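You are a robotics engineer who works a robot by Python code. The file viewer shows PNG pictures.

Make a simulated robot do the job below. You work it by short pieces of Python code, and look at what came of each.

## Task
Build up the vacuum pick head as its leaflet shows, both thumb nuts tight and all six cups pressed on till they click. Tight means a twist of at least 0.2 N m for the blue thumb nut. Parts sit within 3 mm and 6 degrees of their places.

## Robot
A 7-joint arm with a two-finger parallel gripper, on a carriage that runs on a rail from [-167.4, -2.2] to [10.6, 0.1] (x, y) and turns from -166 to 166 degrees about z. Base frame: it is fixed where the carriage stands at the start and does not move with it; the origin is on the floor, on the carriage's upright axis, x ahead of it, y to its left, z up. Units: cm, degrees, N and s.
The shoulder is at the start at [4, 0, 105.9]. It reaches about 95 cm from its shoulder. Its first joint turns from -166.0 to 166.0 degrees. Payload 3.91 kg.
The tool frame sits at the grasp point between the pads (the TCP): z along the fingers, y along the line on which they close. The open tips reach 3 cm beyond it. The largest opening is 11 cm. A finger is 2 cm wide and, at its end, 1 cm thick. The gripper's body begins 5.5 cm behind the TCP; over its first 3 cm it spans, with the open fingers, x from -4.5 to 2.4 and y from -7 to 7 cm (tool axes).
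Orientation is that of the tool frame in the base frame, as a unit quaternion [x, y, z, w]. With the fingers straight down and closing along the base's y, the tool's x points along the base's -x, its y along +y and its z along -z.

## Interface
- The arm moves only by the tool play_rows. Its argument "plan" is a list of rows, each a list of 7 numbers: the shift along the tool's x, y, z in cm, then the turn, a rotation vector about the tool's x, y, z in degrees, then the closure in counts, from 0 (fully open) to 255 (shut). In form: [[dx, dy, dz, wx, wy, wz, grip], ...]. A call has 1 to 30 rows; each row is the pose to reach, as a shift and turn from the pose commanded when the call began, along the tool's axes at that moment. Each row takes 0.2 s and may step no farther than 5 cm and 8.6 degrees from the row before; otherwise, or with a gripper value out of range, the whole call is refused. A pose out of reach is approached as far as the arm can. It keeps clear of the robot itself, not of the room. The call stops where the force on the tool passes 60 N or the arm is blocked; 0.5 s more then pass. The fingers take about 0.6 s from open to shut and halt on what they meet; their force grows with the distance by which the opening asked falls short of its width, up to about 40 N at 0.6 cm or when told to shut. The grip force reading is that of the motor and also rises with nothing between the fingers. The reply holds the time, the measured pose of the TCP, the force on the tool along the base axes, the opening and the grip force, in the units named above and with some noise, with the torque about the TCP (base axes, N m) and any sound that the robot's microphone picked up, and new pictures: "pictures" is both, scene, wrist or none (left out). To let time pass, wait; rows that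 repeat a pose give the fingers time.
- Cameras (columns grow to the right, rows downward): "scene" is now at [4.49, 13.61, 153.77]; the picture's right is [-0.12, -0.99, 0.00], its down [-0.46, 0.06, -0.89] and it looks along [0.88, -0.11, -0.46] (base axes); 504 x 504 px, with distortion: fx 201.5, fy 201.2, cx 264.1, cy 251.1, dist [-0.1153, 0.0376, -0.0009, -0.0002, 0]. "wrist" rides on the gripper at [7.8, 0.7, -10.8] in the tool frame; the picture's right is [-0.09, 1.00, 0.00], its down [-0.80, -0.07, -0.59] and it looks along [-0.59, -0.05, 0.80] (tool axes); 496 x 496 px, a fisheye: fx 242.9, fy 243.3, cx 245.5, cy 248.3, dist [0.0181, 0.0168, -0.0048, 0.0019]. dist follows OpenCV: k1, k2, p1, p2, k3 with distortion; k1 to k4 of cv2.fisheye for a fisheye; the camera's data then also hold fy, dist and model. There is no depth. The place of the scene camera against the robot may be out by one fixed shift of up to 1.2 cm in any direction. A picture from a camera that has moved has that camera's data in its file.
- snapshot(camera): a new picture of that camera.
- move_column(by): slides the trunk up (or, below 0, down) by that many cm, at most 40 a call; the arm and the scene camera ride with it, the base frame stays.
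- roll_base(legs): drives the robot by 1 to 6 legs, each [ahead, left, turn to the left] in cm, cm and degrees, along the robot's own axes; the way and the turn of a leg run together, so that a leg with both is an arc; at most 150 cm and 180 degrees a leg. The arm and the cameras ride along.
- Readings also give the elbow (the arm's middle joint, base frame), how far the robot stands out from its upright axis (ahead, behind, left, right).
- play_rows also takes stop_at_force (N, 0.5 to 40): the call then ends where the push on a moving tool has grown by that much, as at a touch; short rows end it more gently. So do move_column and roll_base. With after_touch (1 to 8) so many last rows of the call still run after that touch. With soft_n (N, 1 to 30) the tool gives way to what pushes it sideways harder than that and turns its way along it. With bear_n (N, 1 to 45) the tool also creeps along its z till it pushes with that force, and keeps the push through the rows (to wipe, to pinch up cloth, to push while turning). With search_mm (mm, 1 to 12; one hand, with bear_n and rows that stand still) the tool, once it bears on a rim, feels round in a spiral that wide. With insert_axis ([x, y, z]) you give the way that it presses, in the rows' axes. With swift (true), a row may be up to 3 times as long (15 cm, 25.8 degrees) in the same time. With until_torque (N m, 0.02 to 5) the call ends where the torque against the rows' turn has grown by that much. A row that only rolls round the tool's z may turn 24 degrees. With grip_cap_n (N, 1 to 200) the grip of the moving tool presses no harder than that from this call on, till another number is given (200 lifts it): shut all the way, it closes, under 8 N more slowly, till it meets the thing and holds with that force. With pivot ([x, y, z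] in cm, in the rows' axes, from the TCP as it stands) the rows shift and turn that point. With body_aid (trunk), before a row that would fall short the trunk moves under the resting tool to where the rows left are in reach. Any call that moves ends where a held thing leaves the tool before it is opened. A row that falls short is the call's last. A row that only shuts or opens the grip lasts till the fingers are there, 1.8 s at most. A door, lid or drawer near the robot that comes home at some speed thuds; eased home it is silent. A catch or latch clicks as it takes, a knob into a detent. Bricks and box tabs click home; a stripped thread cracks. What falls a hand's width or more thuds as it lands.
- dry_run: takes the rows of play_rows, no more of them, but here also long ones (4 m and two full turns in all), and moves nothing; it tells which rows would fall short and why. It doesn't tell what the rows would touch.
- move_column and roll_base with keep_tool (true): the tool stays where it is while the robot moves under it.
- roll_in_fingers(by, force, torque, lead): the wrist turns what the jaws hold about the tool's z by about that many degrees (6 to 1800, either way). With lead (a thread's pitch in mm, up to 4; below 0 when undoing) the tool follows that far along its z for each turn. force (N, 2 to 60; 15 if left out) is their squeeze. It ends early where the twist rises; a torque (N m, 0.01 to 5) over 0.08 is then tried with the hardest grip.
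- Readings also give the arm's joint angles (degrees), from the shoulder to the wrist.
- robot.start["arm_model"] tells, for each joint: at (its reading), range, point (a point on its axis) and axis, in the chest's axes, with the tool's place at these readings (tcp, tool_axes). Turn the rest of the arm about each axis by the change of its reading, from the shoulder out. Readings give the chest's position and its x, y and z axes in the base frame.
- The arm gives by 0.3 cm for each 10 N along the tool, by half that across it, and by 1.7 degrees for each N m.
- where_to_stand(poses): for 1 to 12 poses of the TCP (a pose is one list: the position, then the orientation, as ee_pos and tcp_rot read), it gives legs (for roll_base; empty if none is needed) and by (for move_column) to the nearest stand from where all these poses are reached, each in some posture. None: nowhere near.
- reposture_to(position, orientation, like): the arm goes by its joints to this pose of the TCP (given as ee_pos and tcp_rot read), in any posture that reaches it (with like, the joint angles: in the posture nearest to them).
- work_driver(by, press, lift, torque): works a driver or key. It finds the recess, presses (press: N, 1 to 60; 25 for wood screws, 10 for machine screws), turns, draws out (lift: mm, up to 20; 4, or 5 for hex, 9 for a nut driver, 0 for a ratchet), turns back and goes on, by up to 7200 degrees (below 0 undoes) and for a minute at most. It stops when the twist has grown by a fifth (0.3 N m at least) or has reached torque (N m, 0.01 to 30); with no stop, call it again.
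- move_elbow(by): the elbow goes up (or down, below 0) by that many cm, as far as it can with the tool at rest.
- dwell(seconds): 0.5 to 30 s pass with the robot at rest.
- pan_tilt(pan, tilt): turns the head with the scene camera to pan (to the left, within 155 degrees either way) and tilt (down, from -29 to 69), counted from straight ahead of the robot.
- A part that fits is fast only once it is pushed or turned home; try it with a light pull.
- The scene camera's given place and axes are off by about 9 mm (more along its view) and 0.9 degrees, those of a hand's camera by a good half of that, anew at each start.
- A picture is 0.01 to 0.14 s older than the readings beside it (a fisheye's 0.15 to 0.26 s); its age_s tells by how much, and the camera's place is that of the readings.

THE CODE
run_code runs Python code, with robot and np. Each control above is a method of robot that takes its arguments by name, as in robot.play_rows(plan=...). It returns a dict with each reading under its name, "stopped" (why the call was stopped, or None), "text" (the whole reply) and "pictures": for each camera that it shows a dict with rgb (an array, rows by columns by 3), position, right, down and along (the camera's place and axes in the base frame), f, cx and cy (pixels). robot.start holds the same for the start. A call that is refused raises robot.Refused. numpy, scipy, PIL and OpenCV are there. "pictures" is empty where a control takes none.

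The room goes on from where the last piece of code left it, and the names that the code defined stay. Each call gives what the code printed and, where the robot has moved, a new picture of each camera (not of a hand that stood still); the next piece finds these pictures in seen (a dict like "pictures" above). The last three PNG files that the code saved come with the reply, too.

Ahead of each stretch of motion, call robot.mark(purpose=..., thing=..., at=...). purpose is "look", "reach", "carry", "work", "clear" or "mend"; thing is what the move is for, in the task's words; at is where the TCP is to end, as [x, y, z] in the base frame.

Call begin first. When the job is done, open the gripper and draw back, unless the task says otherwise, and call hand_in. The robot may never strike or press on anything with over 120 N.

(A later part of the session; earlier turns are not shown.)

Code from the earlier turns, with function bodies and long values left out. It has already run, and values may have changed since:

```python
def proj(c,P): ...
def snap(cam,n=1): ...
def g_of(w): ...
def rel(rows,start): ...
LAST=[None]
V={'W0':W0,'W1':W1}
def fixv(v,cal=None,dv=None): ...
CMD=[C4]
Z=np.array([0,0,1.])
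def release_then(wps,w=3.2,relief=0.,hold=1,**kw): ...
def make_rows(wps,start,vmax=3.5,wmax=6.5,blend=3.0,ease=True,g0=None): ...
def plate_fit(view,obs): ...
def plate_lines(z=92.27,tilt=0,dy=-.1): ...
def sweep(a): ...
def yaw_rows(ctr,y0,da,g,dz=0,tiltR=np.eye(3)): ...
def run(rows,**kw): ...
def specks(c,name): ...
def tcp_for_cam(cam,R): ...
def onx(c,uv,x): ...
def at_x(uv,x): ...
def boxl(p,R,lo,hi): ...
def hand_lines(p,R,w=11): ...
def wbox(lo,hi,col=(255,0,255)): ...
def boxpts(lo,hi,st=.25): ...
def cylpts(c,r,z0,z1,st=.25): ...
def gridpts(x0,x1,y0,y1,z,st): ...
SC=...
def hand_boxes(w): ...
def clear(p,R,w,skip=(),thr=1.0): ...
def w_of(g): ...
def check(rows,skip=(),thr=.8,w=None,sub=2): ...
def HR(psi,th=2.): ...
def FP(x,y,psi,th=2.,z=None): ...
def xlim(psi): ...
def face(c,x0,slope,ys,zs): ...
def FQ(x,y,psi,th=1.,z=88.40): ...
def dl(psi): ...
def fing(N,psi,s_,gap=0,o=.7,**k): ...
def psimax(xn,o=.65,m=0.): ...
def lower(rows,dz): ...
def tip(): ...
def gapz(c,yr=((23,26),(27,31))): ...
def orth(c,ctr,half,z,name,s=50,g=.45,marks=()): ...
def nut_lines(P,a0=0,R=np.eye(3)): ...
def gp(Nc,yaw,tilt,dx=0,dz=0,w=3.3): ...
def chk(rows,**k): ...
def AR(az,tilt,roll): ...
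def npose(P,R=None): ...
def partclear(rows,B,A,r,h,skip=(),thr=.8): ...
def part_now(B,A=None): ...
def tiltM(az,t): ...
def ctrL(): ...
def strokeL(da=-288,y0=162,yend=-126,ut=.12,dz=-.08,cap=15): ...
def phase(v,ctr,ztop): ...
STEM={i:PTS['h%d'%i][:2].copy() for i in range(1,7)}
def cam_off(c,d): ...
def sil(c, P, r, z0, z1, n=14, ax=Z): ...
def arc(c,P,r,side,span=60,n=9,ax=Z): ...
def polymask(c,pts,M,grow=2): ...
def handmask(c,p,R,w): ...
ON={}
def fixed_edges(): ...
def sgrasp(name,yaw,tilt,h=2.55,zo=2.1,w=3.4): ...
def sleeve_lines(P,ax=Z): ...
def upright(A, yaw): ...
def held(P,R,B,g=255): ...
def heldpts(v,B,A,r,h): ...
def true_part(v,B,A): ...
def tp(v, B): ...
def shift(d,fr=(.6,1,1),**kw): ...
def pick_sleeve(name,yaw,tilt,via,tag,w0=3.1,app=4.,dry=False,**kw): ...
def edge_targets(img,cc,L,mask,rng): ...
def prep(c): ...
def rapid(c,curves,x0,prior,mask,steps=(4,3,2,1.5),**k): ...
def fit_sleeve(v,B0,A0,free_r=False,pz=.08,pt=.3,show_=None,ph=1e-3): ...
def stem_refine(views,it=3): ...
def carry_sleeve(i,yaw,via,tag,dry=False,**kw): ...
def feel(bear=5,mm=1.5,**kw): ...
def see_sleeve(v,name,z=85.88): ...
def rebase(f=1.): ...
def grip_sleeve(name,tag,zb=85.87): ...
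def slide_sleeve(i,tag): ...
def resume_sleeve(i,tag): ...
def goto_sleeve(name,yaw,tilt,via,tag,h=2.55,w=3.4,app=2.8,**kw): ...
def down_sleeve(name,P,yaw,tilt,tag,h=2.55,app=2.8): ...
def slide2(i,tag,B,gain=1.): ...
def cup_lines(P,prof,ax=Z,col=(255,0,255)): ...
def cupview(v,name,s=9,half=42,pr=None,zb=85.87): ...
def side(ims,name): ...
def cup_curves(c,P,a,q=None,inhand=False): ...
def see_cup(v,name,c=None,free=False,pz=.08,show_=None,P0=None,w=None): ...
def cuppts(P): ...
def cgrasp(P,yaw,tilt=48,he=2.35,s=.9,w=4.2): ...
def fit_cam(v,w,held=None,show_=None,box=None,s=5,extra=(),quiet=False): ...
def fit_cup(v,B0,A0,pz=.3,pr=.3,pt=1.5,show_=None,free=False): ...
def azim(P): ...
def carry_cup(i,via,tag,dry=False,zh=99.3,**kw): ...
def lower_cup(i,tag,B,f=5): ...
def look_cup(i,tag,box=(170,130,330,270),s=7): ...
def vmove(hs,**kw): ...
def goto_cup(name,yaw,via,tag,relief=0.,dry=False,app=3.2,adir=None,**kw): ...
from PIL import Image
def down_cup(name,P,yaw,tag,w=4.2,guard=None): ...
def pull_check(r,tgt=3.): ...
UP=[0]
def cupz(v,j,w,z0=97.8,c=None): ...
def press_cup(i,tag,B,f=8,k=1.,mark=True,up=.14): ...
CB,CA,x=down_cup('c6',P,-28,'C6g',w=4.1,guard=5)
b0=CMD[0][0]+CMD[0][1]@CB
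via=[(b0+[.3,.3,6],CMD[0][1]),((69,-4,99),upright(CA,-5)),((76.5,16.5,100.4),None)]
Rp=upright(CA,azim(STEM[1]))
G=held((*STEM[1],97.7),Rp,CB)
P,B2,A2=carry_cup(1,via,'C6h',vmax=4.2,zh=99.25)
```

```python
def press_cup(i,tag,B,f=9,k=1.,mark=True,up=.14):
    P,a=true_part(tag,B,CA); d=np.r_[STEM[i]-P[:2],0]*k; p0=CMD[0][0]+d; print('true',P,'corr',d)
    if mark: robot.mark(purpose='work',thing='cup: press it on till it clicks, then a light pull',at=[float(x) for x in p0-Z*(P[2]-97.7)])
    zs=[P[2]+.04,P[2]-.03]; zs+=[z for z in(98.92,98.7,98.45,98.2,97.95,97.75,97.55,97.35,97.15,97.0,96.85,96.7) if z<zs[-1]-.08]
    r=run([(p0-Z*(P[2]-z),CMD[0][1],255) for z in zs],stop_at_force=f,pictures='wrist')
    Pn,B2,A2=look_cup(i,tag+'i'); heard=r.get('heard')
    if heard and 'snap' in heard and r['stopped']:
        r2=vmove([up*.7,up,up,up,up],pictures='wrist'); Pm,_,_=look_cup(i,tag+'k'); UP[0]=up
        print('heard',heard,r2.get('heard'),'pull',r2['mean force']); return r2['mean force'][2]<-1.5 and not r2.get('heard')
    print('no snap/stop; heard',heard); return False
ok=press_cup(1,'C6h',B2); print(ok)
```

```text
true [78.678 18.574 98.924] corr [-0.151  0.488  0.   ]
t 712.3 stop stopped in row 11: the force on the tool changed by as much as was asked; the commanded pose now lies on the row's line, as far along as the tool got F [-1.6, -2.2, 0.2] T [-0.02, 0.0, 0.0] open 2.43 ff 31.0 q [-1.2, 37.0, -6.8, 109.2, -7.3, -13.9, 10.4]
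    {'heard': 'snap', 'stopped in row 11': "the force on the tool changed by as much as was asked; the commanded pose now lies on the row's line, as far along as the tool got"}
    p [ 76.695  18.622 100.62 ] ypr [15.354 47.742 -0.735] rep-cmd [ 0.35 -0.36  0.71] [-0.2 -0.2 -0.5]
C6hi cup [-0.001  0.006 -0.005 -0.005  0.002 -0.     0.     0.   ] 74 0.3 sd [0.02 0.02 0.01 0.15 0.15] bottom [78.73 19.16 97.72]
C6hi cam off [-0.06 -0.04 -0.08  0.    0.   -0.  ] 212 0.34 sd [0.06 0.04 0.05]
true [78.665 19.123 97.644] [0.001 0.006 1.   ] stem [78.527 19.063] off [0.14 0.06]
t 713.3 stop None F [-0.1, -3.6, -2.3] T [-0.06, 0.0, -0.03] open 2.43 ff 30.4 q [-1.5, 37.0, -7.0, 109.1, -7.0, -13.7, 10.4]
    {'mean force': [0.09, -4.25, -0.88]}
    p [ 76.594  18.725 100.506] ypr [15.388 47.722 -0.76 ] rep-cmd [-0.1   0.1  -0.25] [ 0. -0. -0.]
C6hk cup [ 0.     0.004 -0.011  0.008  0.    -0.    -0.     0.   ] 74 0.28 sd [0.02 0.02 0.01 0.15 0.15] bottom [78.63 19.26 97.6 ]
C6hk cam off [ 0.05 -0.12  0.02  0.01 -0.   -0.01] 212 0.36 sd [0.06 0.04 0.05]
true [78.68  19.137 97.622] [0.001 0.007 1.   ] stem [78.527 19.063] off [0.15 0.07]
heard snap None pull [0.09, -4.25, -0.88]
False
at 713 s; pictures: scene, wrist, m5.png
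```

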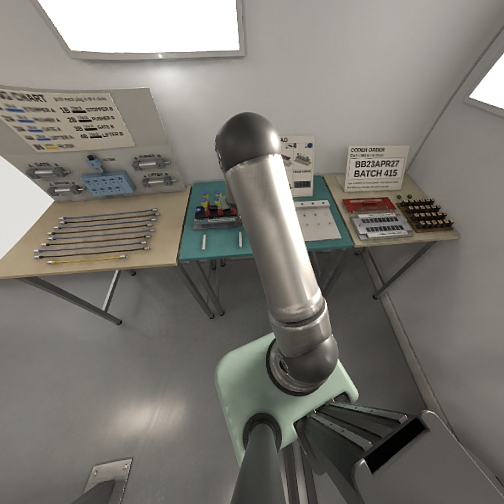

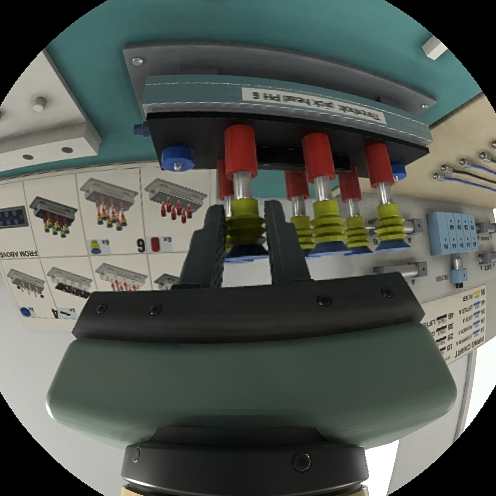

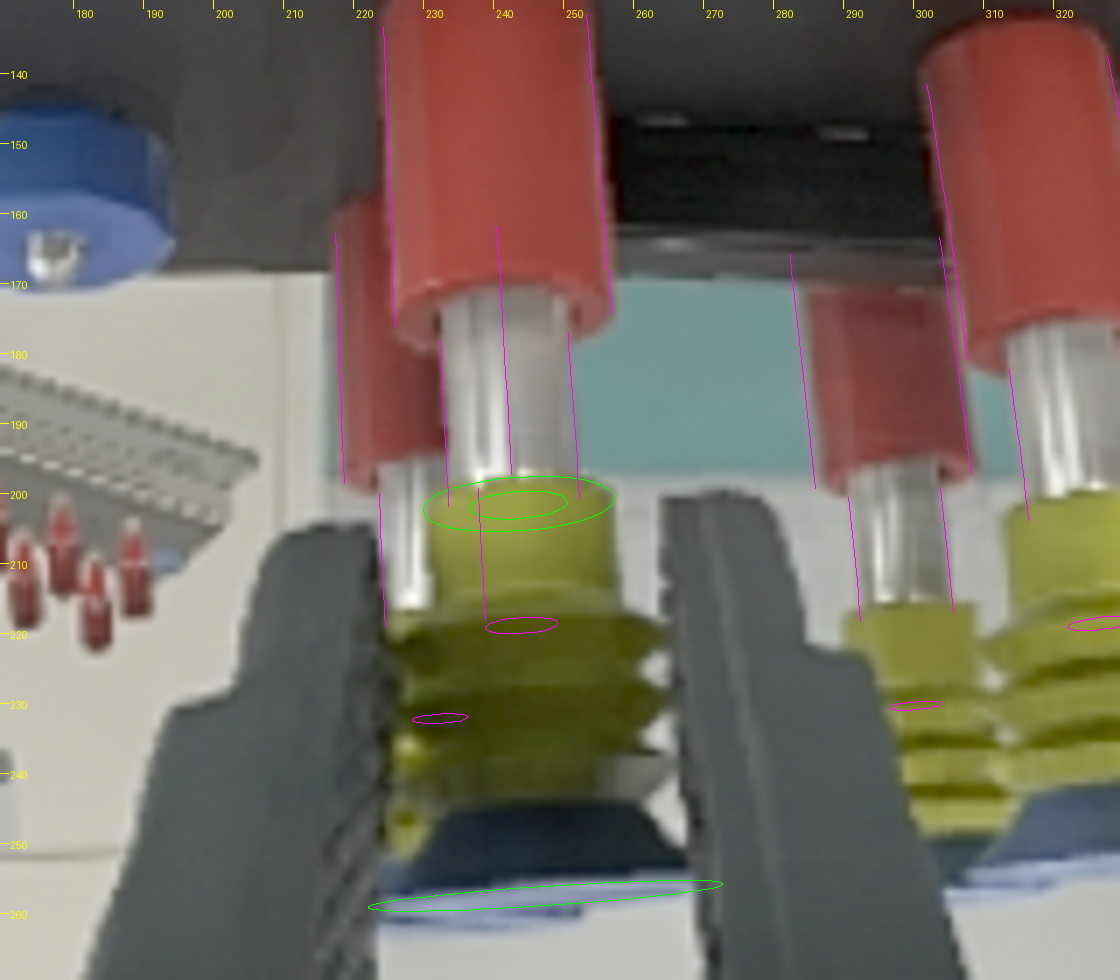

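```python
p0,R=CMD[0]
r2=run([(p0+np.array([0,-.08,.04]),R,255)]*4,pictures='wrist'); UP[0]+=.04
look_cup(1,'C6hk'); print(r2.get('heard'),r2['mean force'])
```

```text
t 714.2 stop None F [1.2, -2.1, -1.9] T [-0.02, 0.01, -0.06] open 2.43 ff 30.8 q [-1.3, 37.0, -6.9, 109.1, -7.2, -13.8, 10.4]
    {'mean force': [0.36, -2.4, -1.39]}
    p [ 76.593  18.715 100.501] ypr [15.36  47.75  -0.671] rep-cmd [-0.1   0.17 -0.3 ] [0.  0.  0.1]
C6hk cup [ 0.     0.006 -0.013  0.013 -0.002 -0.    -0.     0.   ] 74 0.26 sd [0.02 0.02 0.01 0.15 0.15] bottom [78.62 19.26 97.6 ]
C6hk cam off [ 0.05 -0.12  0.02  0.01 -0.   -0.01] 210 0.34 sd [0.06 0.04 0.05]
true [78.678 19.131 97.618] [0.001 0.005 1.   ] stem [78.527 19.063] off [0.15 0.07]
None [0.36, -2.4, -1.39]
at 714 s; pictures: scene, wrist, m5.png
```

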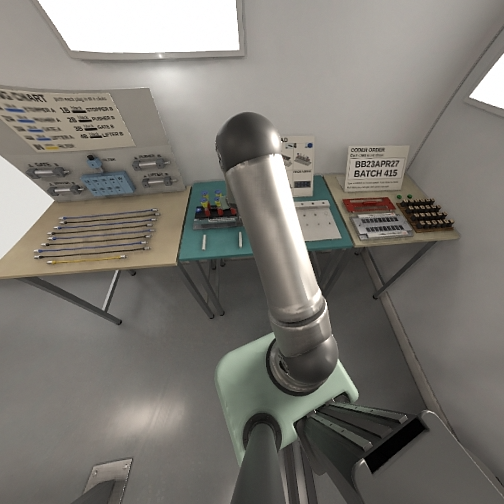

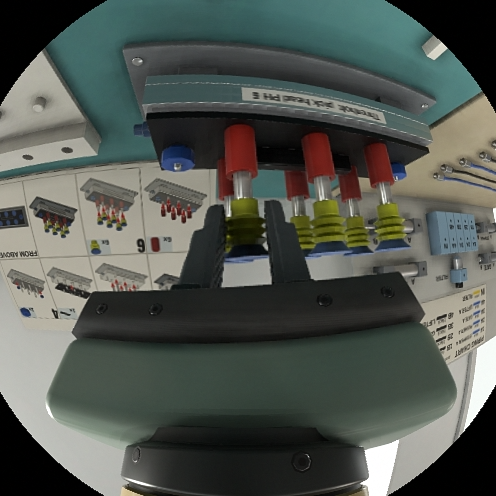

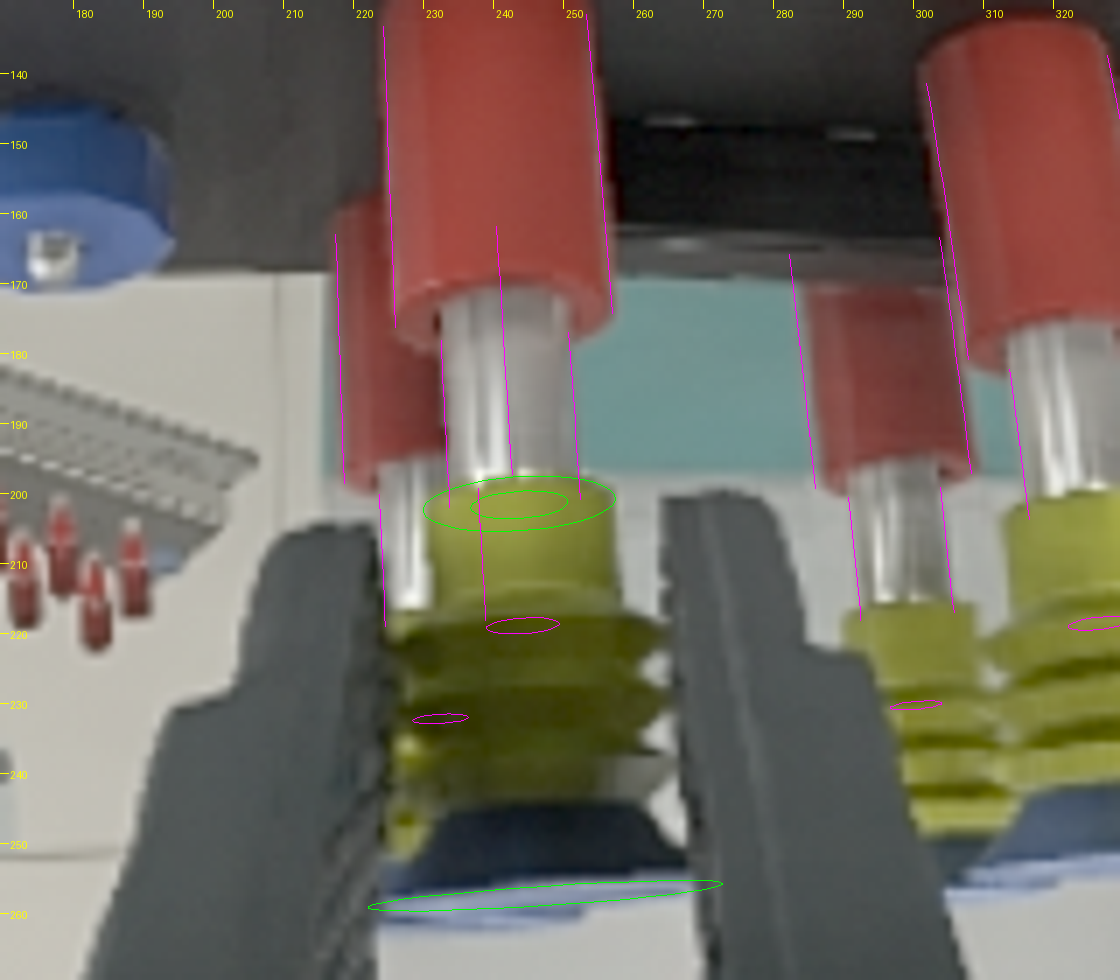

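```python
ON[1]=2; SC['cup1']=cuppts((*STEM[1],97.7))
p,R=CMD[0]; rl=-.15; p=p+Z*rl
wp=[(p-R[:,2]*4.4,R,g_of(4.0)),(p-R[:,2]*7,R,g_of(6.0)),(np.array([66.5,14.5,110.]),R,0)]
rows=make_rows(wp,(p,R),g0=g_of(4.0),vmax=3.2,blend=1.5); check(rows,thr=1.5); t=robot.dry_run(plan=rel(rows,CMD[0]))['text']; print(len(rows),t)
if 'every row' in t:
    robot.mark(purpose='clear',thing='vacuum pick head',at=[66.5,14.5,110.])
    r=release_then(wp,w=4.0,relief=rl,hold=1,vmax=3.2,blend=1.5); print(r.get('heard'))
    V['END']=snap('wrist',5); V['ENDS']=snap('scene',6)
    fit_cam('END',r['opening'])
    for j in range(1,7): cupz('END',j,r['opening'],z0=97.7)
    im=np.array(V['END']['rgb']).astype(np.uint8); u=proj(fixv('END'),np.array([81,25,95.]))[0].astype(int); print(u)
    Image.fromarray(im[max(u[1]-75,0):u[1]+65,max(u[0]-110,0):u[0]+110]).resize((1540,980),Image.BICUBIC).rotate(180).save('m2.png')
```

```text
tip+/cup1 0.58@1  tip-/cup1 0.63@0  fin+/cup1 1.41@0  fin-/cup1 1.45@0
8 every row is in reach
t 716.8 stop None F [-0.6, 0.4, -0.5] T [0.01, 0.0, 0.01] open 10.85 ff 0.1 q [1.7, 14.3, -4.9, 127.9, -10.8, -10.1, 10.2]
    p [ 66.275  14.49  109.971] ypr [15.535 47.761 -0.427] rep-cmd [-0.23 -0.01 -0.03] [0.2 0.  0.3]
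None
END cam off [ 0.07 -0.02  0.    0.   -0.   -0.01] 230 0.45 sd [0.1  0.07 0.1 ]
END 1 [78.53 19.05 97.68] 78 0.28
END 2 [78.54 24.99 97.67] 78 0.24
END 3 [78.42 31.   97.67] 78 0.46
END 4 [83.45 19.01 97.65] 67 0.29
END 5 [83.32 25.07 97.64] 70 0.22
END 6 [83.22 31.06 97.65] 60 0.55
[291 145]
at 717 s; pictures: scene, wrist, m2.png
```

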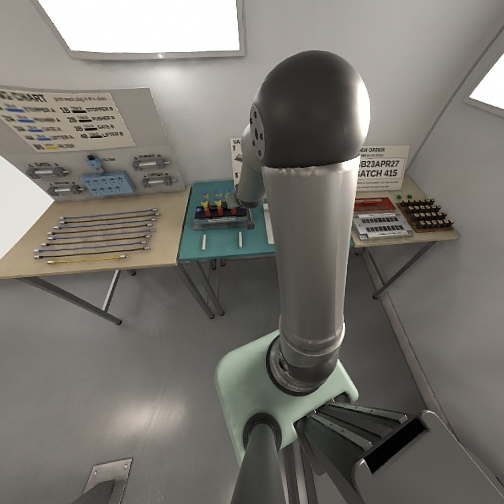

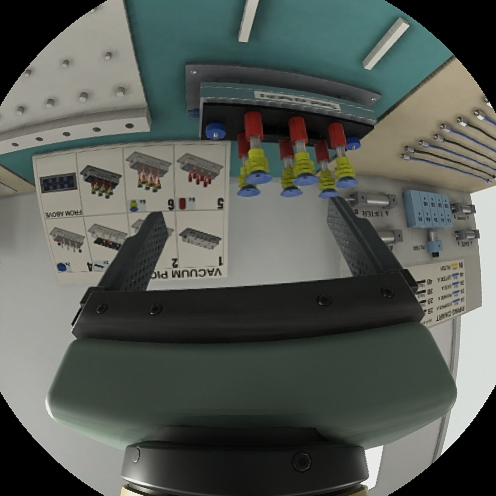

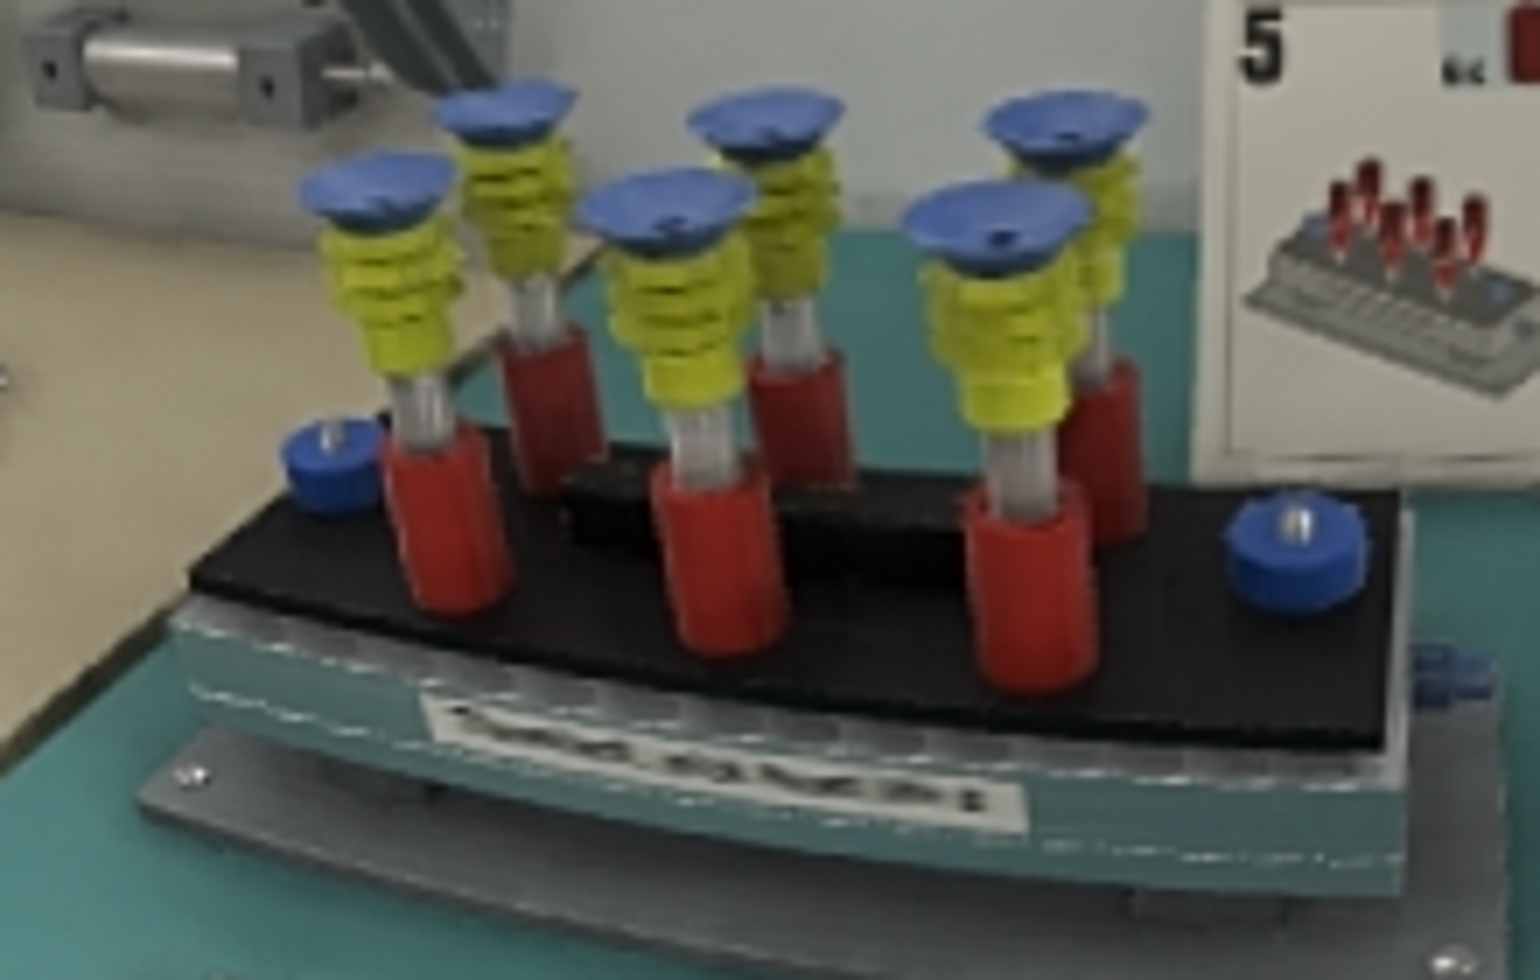

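```python
im=np.array(V['END']['rgb']).astype(np.uint8)
Image.fromarray(im[135:290,25:240]).resize((1505,1085),Image.BICUBIC).rotate(180).save('m1.png')
im=np.array(V['C6hk']['rgb']).astype(np.uint8)
Image.fromarray(im[160:330,0:220]).resize((1320,1020),Image.BICUBIC).rotate(180).save('m2.png')
```

```text
at 717 s; pictures: m1.png, m2.png
```

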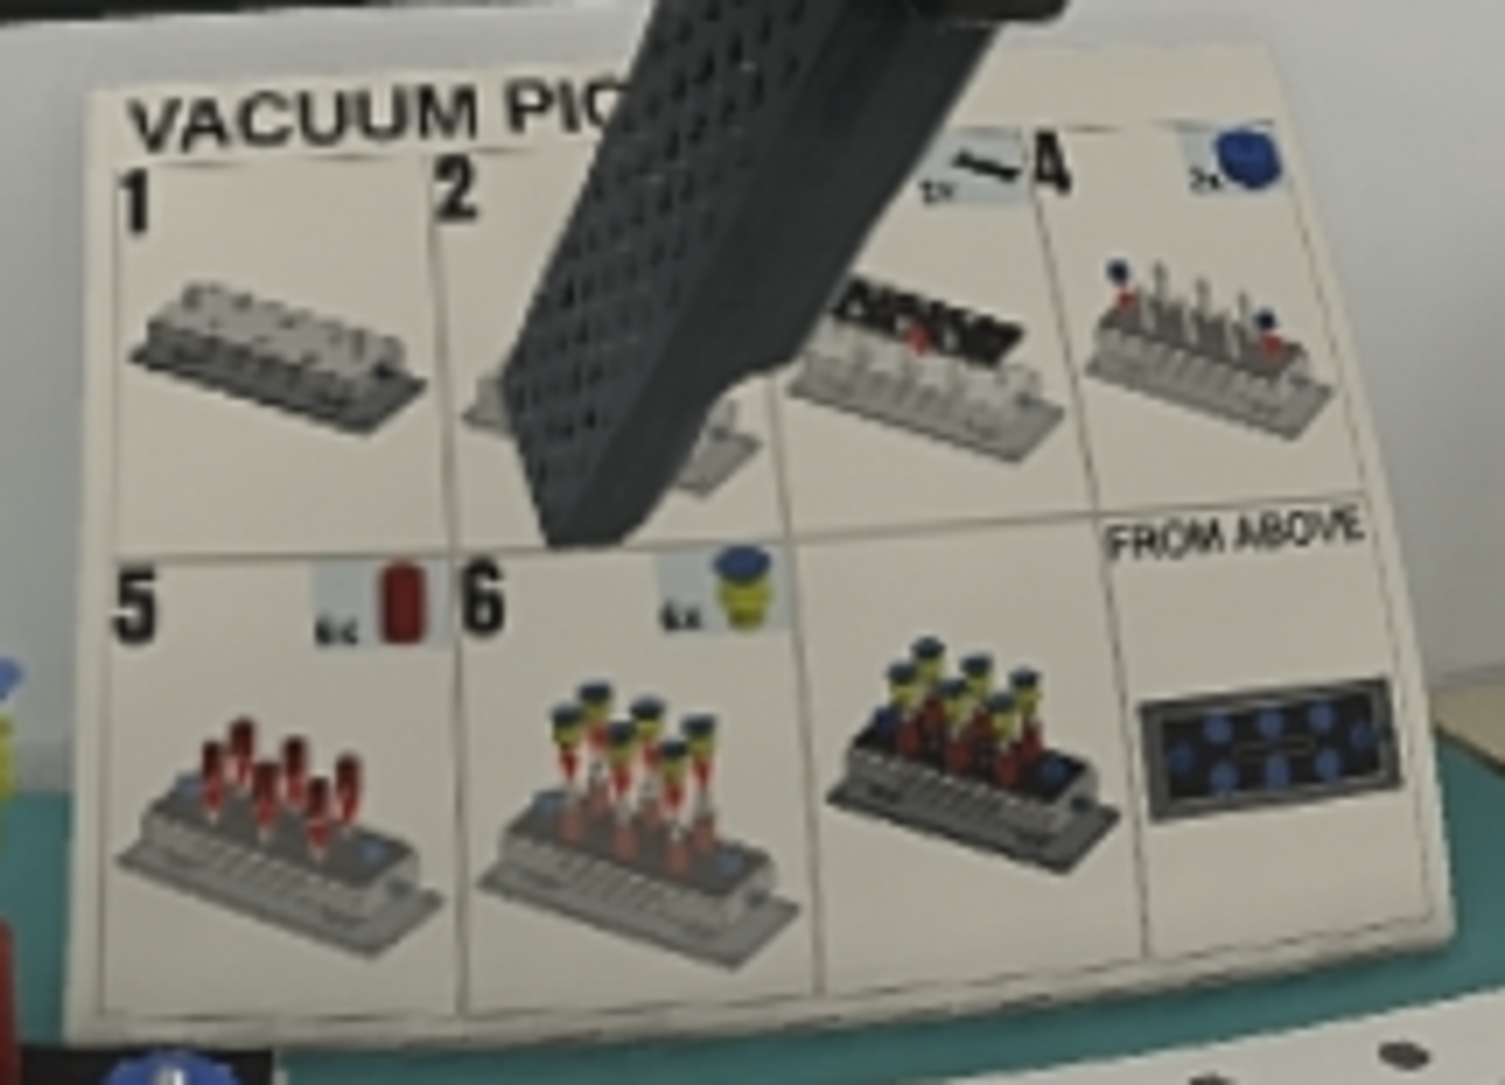

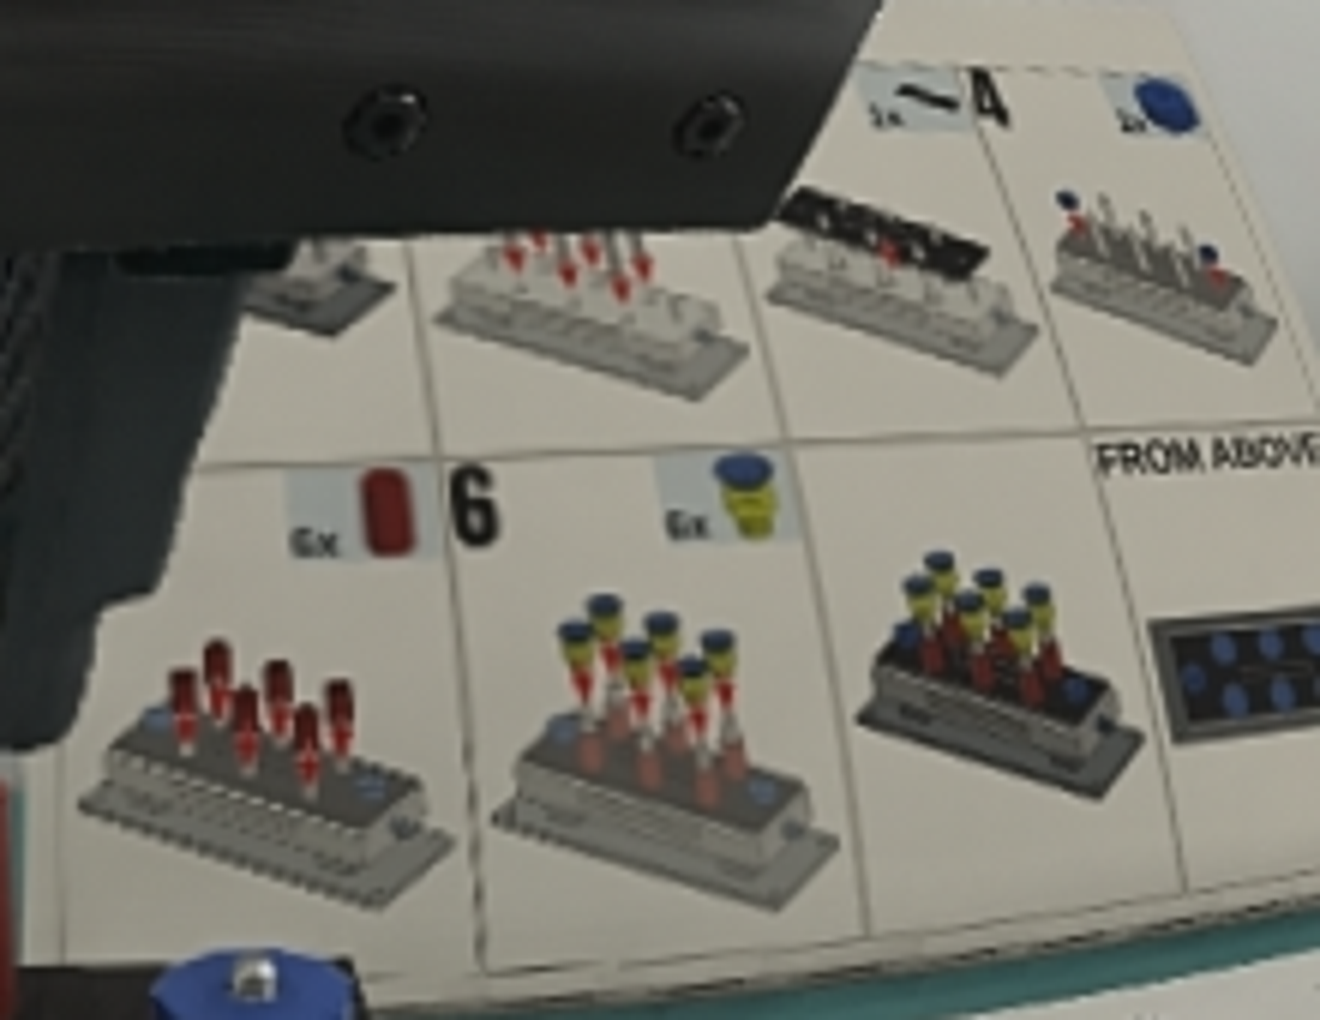

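Request:
hand_in()

```text
Handed in.
```

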